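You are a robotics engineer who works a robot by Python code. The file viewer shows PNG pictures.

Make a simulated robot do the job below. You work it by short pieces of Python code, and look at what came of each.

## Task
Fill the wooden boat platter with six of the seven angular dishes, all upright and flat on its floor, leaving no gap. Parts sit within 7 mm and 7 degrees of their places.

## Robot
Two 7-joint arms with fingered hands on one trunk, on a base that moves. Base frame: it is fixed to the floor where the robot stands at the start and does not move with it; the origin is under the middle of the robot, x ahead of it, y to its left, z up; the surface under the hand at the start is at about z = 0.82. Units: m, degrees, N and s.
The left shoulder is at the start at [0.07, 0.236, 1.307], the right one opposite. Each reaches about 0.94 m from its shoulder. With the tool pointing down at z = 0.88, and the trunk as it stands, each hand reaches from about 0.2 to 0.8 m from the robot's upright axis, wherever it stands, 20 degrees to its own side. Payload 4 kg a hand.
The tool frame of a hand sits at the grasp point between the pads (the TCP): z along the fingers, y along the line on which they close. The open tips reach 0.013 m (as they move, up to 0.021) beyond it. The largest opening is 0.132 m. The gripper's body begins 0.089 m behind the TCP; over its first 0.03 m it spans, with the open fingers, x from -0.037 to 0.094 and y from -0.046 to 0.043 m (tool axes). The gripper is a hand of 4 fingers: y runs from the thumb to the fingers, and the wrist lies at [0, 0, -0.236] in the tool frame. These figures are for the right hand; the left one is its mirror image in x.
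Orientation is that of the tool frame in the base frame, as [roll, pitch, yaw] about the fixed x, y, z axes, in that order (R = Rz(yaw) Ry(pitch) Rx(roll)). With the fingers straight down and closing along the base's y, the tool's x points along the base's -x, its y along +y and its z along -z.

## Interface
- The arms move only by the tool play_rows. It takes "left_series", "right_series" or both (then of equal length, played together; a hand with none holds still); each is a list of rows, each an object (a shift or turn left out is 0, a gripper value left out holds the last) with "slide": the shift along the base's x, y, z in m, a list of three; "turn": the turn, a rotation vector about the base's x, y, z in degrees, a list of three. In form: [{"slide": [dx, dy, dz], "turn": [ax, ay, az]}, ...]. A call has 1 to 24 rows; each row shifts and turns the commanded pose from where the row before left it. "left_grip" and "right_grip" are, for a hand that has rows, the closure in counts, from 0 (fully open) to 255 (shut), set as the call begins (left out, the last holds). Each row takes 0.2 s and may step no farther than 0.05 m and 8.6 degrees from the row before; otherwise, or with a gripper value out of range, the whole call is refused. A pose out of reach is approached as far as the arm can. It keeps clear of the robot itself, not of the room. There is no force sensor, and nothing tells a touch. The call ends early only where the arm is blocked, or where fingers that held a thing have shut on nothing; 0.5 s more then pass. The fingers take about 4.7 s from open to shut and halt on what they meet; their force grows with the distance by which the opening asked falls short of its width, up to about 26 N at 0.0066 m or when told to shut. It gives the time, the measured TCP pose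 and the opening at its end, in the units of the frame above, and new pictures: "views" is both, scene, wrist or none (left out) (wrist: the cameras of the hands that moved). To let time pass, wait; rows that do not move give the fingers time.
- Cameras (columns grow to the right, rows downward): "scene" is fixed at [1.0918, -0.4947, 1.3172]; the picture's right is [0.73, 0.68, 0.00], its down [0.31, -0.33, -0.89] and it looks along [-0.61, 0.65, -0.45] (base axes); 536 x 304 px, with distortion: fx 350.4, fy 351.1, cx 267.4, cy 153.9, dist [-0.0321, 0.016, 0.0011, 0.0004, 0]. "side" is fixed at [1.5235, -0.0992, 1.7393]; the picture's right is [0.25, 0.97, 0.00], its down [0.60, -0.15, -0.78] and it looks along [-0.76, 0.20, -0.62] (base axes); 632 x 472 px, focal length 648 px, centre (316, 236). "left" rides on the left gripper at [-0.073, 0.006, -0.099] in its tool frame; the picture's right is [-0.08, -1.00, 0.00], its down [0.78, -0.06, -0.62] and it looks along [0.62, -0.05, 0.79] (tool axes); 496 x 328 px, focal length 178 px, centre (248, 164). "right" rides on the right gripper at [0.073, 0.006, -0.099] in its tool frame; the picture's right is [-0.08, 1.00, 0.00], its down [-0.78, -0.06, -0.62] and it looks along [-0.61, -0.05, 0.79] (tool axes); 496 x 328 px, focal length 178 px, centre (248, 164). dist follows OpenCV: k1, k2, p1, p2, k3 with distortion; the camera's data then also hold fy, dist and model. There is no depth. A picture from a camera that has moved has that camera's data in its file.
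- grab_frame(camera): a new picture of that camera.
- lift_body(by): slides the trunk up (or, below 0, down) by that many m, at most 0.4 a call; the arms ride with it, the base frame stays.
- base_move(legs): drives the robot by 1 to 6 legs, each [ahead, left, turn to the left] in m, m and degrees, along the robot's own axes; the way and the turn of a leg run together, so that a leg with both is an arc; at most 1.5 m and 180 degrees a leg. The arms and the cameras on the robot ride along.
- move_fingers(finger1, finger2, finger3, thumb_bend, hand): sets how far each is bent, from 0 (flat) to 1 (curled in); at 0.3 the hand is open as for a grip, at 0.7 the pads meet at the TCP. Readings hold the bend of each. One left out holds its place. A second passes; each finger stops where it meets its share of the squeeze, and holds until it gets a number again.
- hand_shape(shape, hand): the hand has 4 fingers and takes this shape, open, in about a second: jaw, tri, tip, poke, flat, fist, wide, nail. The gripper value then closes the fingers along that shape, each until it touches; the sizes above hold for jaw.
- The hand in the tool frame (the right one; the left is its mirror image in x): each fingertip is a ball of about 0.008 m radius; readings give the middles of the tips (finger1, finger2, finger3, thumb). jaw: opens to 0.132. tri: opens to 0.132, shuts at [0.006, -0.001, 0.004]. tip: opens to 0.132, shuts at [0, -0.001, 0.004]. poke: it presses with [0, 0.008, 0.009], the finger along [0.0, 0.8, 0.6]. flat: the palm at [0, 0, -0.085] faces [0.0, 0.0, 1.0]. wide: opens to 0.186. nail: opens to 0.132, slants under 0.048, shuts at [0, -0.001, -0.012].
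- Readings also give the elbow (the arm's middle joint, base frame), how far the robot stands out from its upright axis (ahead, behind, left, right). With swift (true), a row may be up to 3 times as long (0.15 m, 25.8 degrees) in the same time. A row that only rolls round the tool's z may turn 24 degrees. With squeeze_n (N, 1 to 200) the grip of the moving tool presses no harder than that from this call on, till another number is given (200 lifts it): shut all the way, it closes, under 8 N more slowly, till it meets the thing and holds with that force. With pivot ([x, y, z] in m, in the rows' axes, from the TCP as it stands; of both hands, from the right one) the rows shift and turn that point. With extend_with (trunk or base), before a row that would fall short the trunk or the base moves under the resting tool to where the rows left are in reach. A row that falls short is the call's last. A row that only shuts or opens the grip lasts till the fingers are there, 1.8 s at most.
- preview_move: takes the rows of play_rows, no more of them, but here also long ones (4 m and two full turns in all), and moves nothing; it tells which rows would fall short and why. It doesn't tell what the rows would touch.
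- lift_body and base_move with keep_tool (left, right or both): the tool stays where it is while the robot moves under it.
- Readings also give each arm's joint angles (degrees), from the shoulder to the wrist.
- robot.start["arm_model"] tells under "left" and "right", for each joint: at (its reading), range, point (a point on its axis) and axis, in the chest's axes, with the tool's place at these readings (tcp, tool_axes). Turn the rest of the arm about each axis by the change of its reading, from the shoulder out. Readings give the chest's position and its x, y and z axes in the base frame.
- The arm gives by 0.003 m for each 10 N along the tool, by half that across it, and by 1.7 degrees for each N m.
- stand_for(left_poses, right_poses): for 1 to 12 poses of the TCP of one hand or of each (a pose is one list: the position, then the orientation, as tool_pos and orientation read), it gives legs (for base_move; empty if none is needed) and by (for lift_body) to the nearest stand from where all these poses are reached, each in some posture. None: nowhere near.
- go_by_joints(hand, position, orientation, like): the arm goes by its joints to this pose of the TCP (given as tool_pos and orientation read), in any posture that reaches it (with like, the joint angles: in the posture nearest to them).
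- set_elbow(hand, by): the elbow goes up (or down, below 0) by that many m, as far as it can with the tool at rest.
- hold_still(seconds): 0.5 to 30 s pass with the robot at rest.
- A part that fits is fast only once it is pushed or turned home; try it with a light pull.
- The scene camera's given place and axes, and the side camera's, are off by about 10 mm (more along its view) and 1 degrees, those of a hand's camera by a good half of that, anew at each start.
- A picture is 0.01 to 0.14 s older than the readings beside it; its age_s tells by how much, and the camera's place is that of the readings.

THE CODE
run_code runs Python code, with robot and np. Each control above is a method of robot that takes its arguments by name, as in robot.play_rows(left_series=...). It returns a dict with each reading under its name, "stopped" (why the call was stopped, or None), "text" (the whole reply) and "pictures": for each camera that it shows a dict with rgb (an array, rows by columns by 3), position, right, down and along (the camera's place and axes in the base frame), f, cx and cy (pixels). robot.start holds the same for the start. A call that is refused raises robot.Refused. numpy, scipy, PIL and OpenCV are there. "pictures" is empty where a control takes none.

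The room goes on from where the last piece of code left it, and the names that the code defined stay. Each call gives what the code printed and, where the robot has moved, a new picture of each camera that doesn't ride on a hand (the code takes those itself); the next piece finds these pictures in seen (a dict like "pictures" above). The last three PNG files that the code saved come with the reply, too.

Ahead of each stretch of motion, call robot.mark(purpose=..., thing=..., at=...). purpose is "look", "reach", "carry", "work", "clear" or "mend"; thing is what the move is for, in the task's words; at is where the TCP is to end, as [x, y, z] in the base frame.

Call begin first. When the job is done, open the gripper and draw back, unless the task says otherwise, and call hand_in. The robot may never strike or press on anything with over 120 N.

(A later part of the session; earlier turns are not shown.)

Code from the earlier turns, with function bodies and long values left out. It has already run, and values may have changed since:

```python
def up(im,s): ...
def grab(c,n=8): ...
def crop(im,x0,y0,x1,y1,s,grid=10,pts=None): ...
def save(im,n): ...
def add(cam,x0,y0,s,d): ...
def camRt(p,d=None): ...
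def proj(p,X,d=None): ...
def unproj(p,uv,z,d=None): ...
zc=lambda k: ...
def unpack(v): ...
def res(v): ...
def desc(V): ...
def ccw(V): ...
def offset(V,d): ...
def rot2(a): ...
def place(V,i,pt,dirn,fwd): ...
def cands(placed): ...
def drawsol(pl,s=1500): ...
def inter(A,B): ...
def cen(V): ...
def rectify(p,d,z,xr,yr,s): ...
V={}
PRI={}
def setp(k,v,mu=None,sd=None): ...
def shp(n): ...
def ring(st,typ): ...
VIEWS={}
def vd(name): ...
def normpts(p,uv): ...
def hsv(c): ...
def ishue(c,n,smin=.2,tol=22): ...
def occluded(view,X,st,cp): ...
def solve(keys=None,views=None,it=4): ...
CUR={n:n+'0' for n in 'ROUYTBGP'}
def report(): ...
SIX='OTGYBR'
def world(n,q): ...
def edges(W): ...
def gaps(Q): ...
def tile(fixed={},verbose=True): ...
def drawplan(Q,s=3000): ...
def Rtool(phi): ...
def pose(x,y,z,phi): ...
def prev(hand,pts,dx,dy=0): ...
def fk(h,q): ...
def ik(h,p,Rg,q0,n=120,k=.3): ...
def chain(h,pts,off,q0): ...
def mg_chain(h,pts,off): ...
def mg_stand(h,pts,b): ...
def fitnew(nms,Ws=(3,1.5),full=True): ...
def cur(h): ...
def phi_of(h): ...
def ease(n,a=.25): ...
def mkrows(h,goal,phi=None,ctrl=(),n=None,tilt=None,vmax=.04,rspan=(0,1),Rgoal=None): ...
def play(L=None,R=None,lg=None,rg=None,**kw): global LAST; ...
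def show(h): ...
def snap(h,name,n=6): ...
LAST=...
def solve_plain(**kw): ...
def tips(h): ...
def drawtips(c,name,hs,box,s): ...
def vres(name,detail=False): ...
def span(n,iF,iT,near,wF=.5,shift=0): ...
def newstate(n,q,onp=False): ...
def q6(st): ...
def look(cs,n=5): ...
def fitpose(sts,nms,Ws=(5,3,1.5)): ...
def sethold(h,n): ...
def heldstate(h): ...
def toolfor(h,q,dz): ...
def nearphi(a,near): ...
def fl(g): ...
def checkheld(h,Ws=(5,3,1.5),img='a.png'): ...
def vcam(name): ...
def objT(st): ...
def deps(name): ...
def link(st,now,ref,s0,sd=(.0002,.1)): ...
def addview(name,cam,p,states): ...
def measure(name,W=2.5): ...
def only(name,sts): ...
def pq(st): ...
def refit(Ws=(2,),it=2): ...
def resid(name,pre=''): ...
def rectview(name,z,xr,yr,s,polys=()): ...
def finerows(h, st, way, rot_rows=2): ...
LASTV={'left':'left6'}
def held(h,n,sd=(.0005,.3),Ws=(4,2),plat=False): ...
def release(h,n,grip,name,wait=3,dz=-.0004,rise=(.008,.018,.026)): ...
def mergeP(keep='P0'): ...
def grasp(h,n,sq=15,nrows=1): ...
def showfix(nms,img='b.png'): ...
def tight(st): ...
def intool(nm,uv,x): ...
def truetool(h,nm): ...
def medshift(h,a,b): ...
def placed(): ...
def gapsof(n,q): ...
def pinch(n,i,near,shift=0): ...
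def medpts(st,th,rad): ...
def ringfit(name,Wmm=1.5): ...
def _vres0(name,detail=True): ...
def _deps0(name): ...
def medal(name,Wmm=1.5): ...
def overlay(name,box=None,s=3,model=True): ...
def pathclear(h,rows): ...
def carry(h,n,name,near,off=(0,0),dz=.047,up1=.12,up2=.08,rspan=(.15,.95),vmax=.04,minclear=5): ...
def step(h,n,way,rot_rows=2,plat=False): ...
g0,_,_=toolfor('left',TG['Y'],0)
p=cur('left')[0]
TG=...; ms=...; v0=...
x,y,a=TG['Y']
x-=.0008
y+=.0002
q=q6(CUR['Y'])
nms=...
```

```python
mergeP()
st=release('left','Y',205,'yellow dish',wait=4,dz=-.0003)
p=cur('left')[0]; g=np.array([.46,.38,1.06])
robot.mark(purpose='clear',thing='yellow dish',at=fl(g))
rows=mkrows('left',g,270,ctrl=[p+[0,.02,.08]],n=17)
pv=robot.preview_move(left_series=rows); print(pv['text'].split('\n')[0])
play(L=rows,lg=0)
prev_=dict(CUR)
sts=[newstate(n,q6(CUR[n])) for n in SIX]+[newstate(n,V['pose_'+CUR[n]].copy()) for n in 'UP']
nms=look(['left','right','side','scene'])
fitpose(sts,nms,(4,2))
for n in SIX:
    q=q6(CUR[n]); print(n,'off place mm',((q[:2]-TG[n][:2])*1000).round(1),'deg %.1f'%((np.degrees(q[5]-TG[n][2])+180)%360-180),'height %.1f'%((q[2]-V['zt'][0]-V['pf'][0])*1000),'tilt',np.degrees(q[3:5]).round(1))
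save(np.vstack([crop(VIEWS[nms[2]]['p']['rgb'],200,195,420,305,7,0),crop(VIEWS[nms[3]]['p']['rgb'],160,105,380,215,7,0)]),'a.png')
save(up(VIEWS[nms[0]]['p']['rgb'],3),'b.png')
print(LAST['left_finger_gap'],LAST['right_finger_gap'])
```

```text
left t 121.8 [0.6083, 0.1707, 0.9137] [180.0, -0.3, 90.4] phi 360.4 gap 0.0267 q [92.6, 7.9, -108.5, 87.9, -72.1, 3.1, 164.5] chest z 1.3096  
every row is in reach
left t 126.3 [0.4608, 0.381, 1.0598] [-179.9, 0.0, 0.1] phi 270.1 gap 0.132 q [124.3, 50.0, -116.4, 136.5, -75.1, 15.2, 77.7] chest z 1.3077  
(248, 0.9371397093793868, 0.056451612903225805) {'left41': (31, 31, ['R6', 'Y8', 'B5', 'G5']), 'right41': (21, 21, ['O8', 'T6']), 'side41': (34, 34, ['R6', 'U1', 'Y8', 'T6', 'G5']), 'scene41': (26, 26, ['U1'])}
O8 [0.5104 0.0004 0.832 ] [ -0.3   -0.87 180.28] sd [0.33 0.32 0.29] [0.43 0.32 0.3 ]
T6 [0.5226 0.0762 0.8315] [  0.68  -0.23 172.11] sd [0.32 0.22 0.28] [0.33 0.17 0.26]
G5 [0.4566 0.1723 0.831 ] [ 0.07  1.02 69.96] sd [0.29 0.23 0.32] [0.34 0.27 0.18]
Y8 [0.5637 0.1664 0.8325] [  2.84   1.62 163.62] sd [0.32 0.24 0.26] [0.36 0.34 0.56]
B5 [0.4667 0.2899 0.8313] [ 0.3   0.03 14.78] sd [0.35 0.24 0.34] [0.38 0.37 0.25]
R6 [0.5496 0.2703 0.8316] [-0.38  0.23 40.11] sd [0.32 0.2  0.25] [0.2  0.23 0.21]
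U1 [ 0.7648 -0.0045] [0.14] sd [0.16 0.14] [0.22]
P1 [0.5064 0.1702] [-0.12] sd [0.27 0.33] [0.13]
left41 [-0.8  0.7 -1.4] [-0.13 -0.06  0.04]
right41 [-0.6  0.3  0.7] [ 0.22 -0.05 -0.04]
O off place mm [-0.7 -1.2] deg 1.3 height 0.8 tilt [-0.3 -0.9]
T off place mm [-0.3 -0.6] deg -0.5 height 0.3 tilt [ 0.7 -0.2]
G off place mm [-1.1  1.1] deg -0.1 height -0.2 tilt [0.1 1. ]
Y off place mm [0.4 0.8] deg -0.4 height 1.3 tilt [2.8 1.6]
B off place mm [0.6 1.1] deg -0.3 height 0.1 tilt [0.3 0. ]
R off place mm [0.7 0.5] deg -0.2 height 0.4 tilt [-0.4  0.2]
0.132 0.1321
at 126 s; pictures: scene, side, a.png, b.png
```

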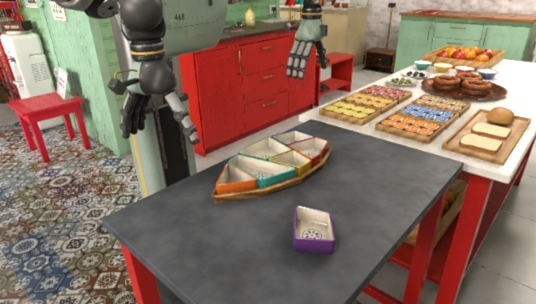

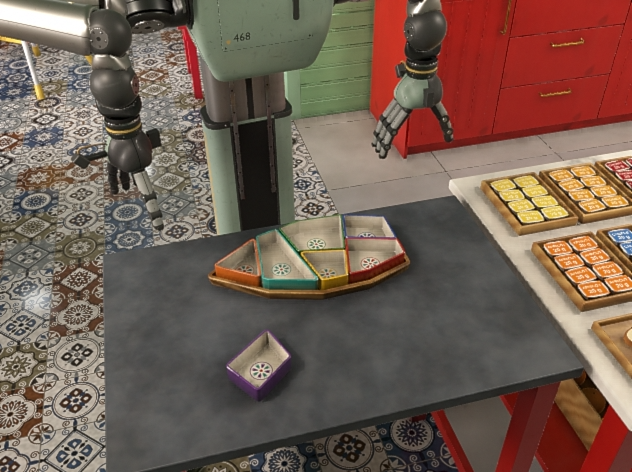

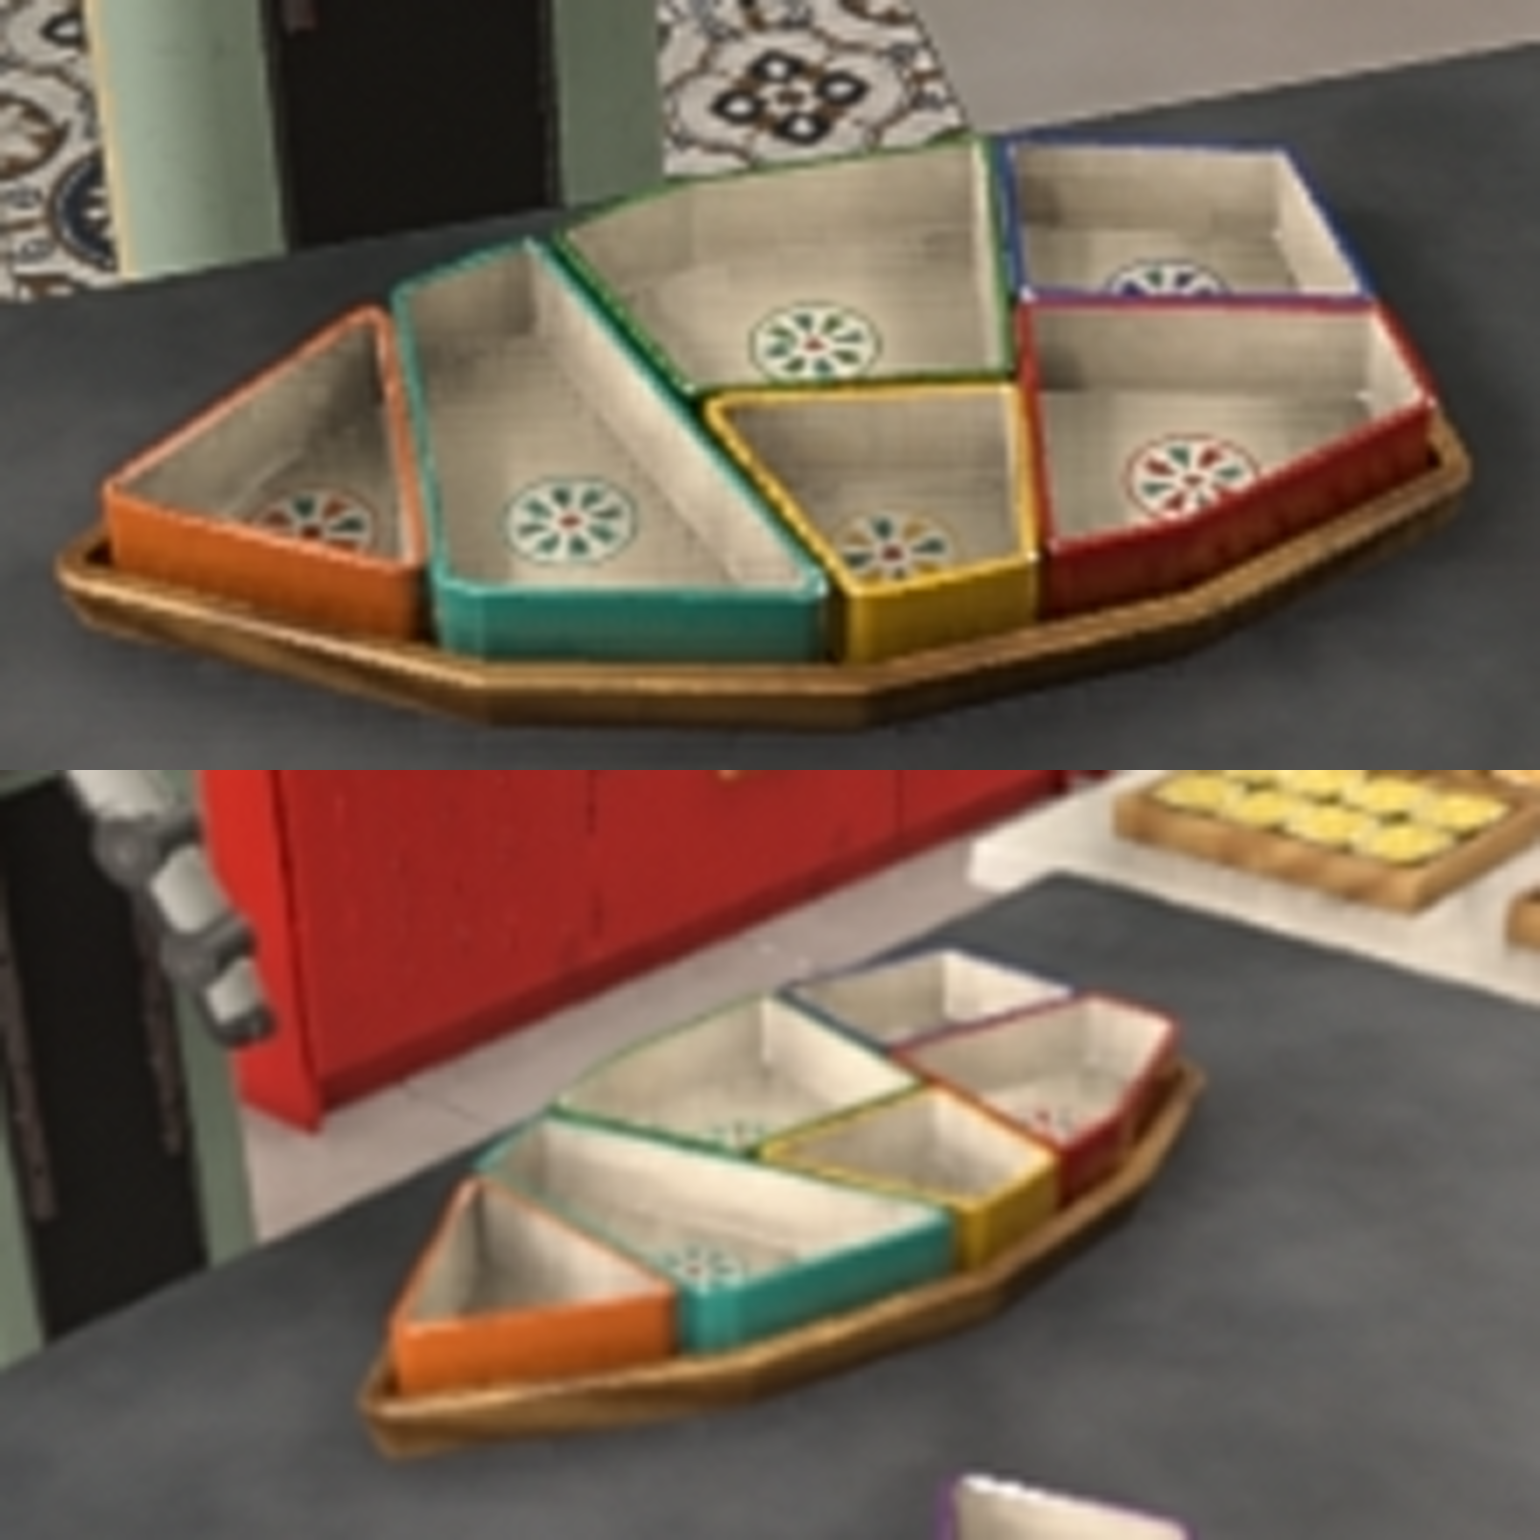

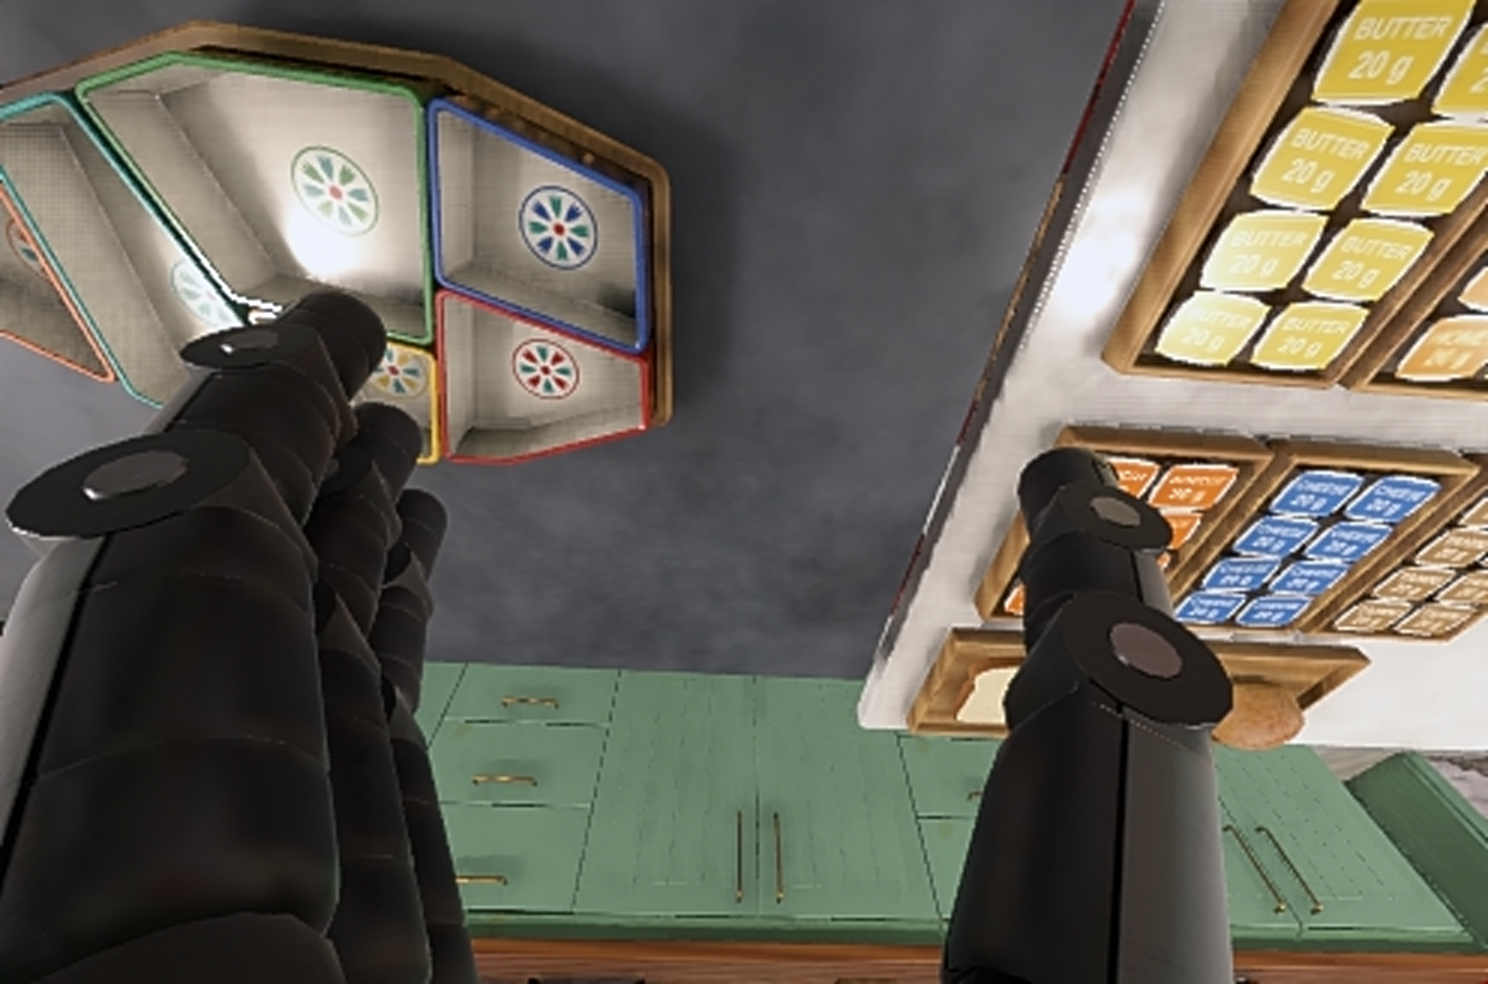

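```python
for n in nms: resid(n,'Y')
ims=[]
for a_,b_,box in (('side40','side41',(292,240,362,300)),('scene40','scene41',(255,135,325,195))):
    ims.append(np.hstack([crop(VIEWS[a_]['p']['rgb'],*box,10),crop(VIEWS[b_]['p']['rgb'],*box,10)]))
save(np.vstack(ims),'a.png')
qt=V['pose_Y8'].copy(); out=[]
for q in (qt,np.r_[q6('Y6')[:2],V['zt'][0]+V['pf'][0],0,0,q6('Y6')[5]]):
    V['pose_Y8'][:]=q
    out.append(np.hstack([overlay('left41',(70,95,160,165),6),overlay('right41',(160,185,250,255),6),overlay('scene41',(245,130,335,200),6)]))
    for n in nms:
        if 'Y8' in VIEWS[n]['M']: print(n,(proj(VIEWS[n]['p'],medpts('Y8',np.zeros(1),0),vd(n))[0]-VIEWS[n]['M']['Y8']).round(2))
save(np.vstack(out),'b.png')
```

```text
left41 {'Y8in2': [2.6, 1.5], 'Y8in3': [0.9, 0.5], 'Y8med': [0.7, -0.2]}
right41 {'Y8in2': [5.8, 5.3], 'Y8in3': [1.8, 1.3], 'Y8out0': [-0.3, -0.7], 'Y8out2': [-1.3, -1.3], 'Y8out3': [0.8, 0.7]}
side41 {'Y8in0': [0.8, 0.2], 'Y8in1': [3.1, 1.3], 'Y8in2': [2.8, 2.7], 'Y8in3': [1.2, -3.6], 'Y8out2': [-0.4, -0.3], 'Y8med': [1.0, -1.8]}
scene41 {'Y8in0': [3.4, 3.8], 'Y8in1': [-1.5, -0.4], 'Y8in2': [-1.7, 2.4], 'Y8in3': [2.5, 1.0]}
left41 [ 0.1  -0.03]
side41 [ 0.15 -0.27]
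left41 [ 0.52 -0.21]
side41 [0.28 0.1 ]
at 126 s; pictures: a.png, b.png
```

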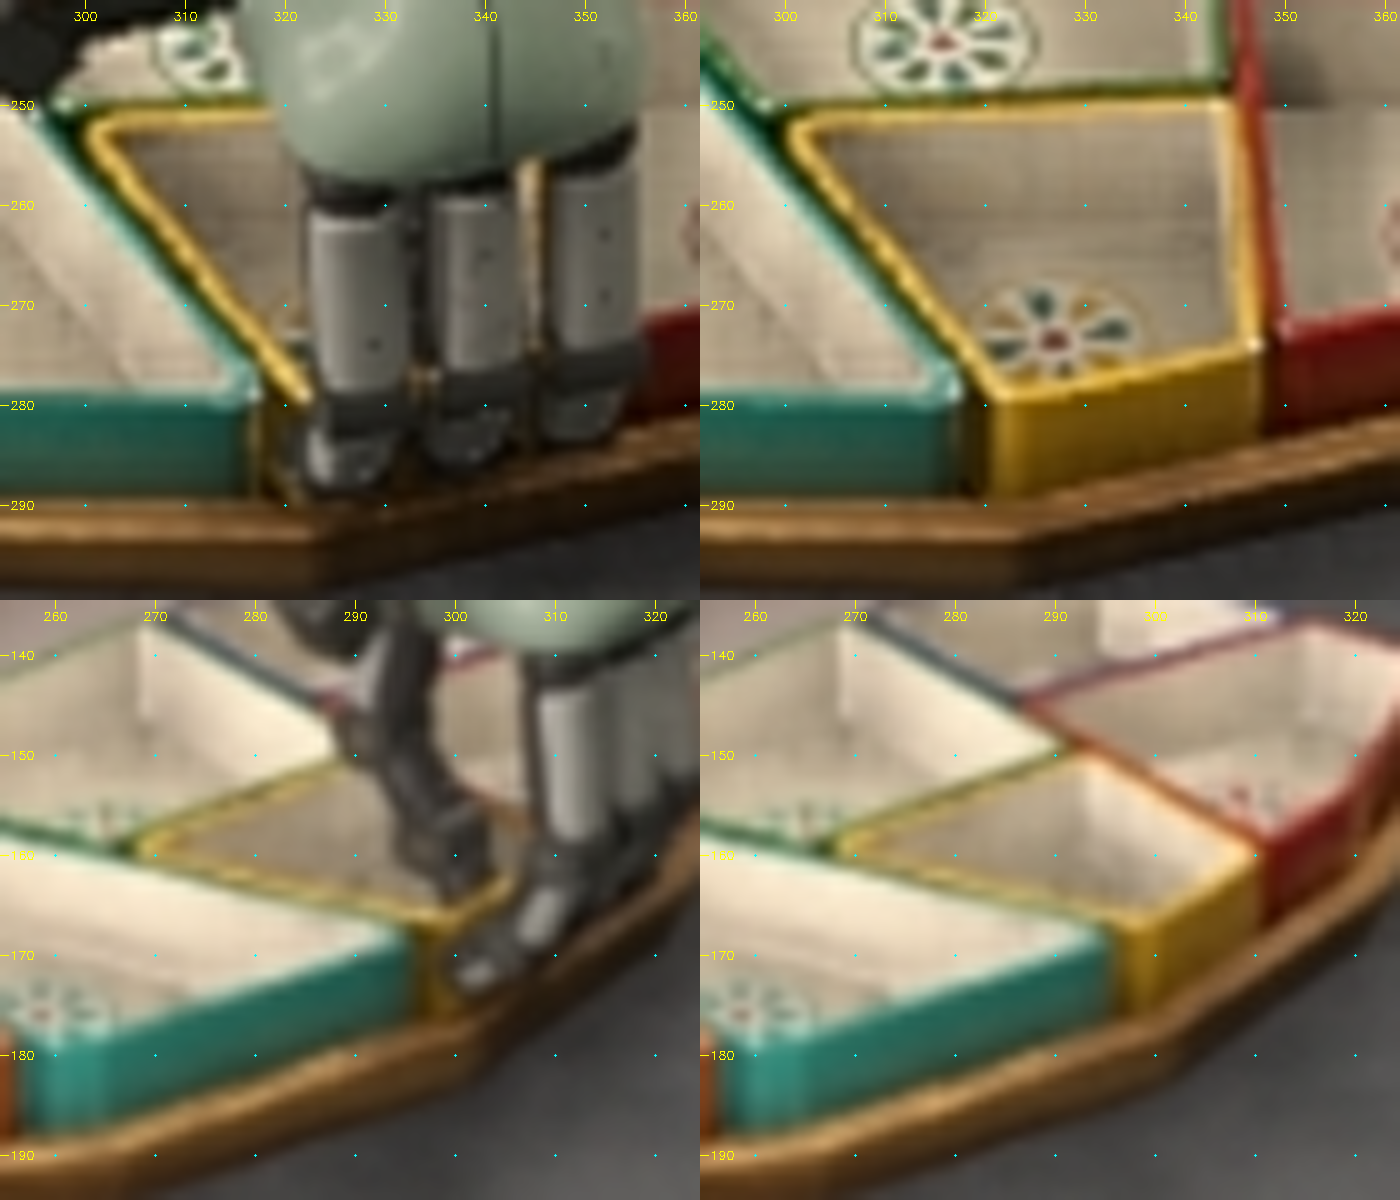

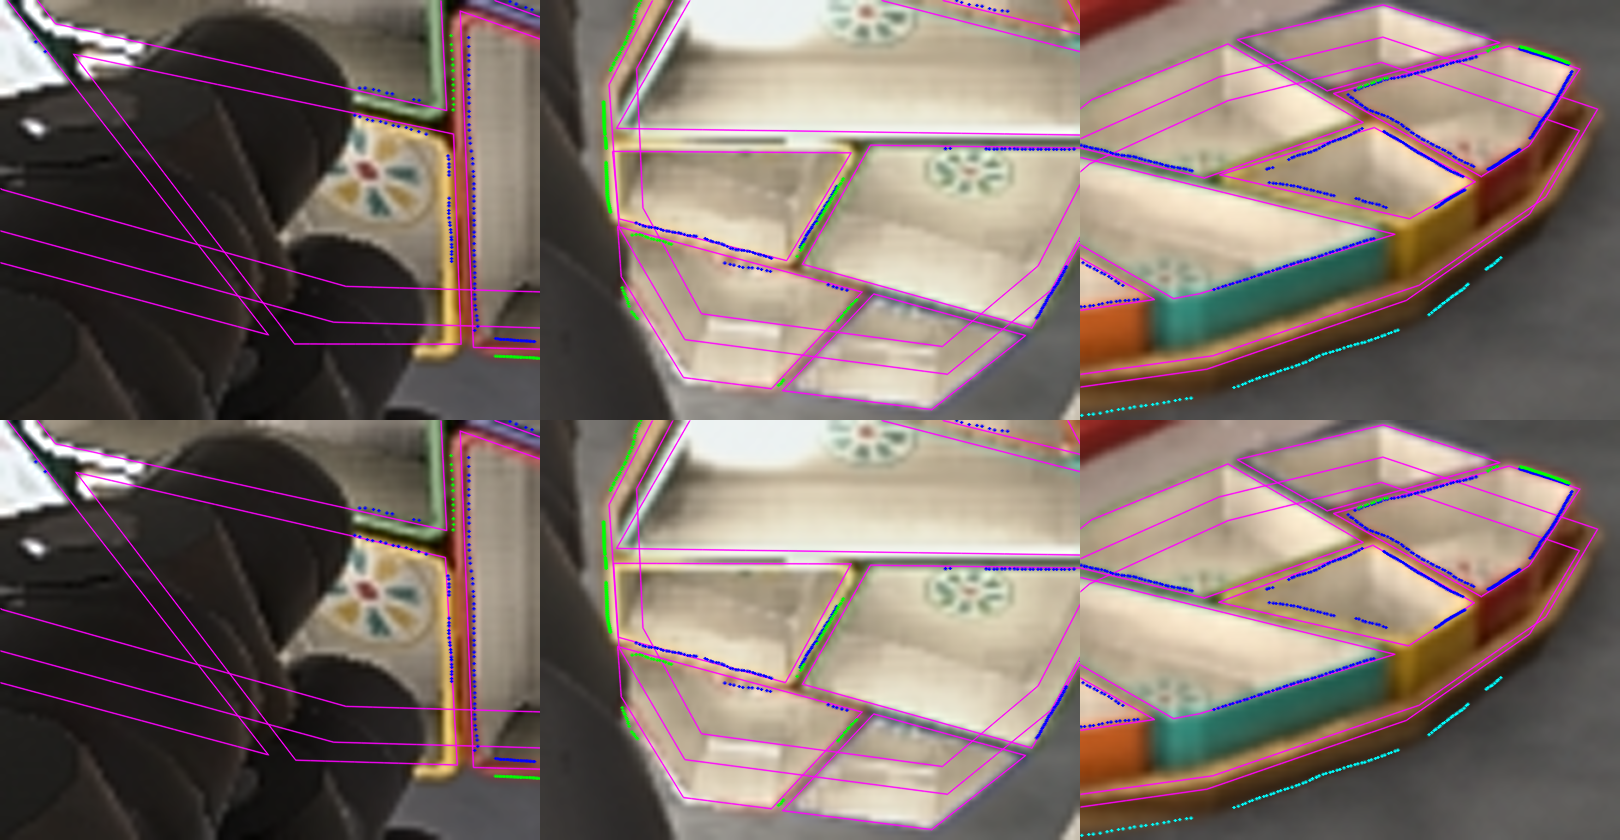

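Request:
hand_in()

```text
Handed in.
```

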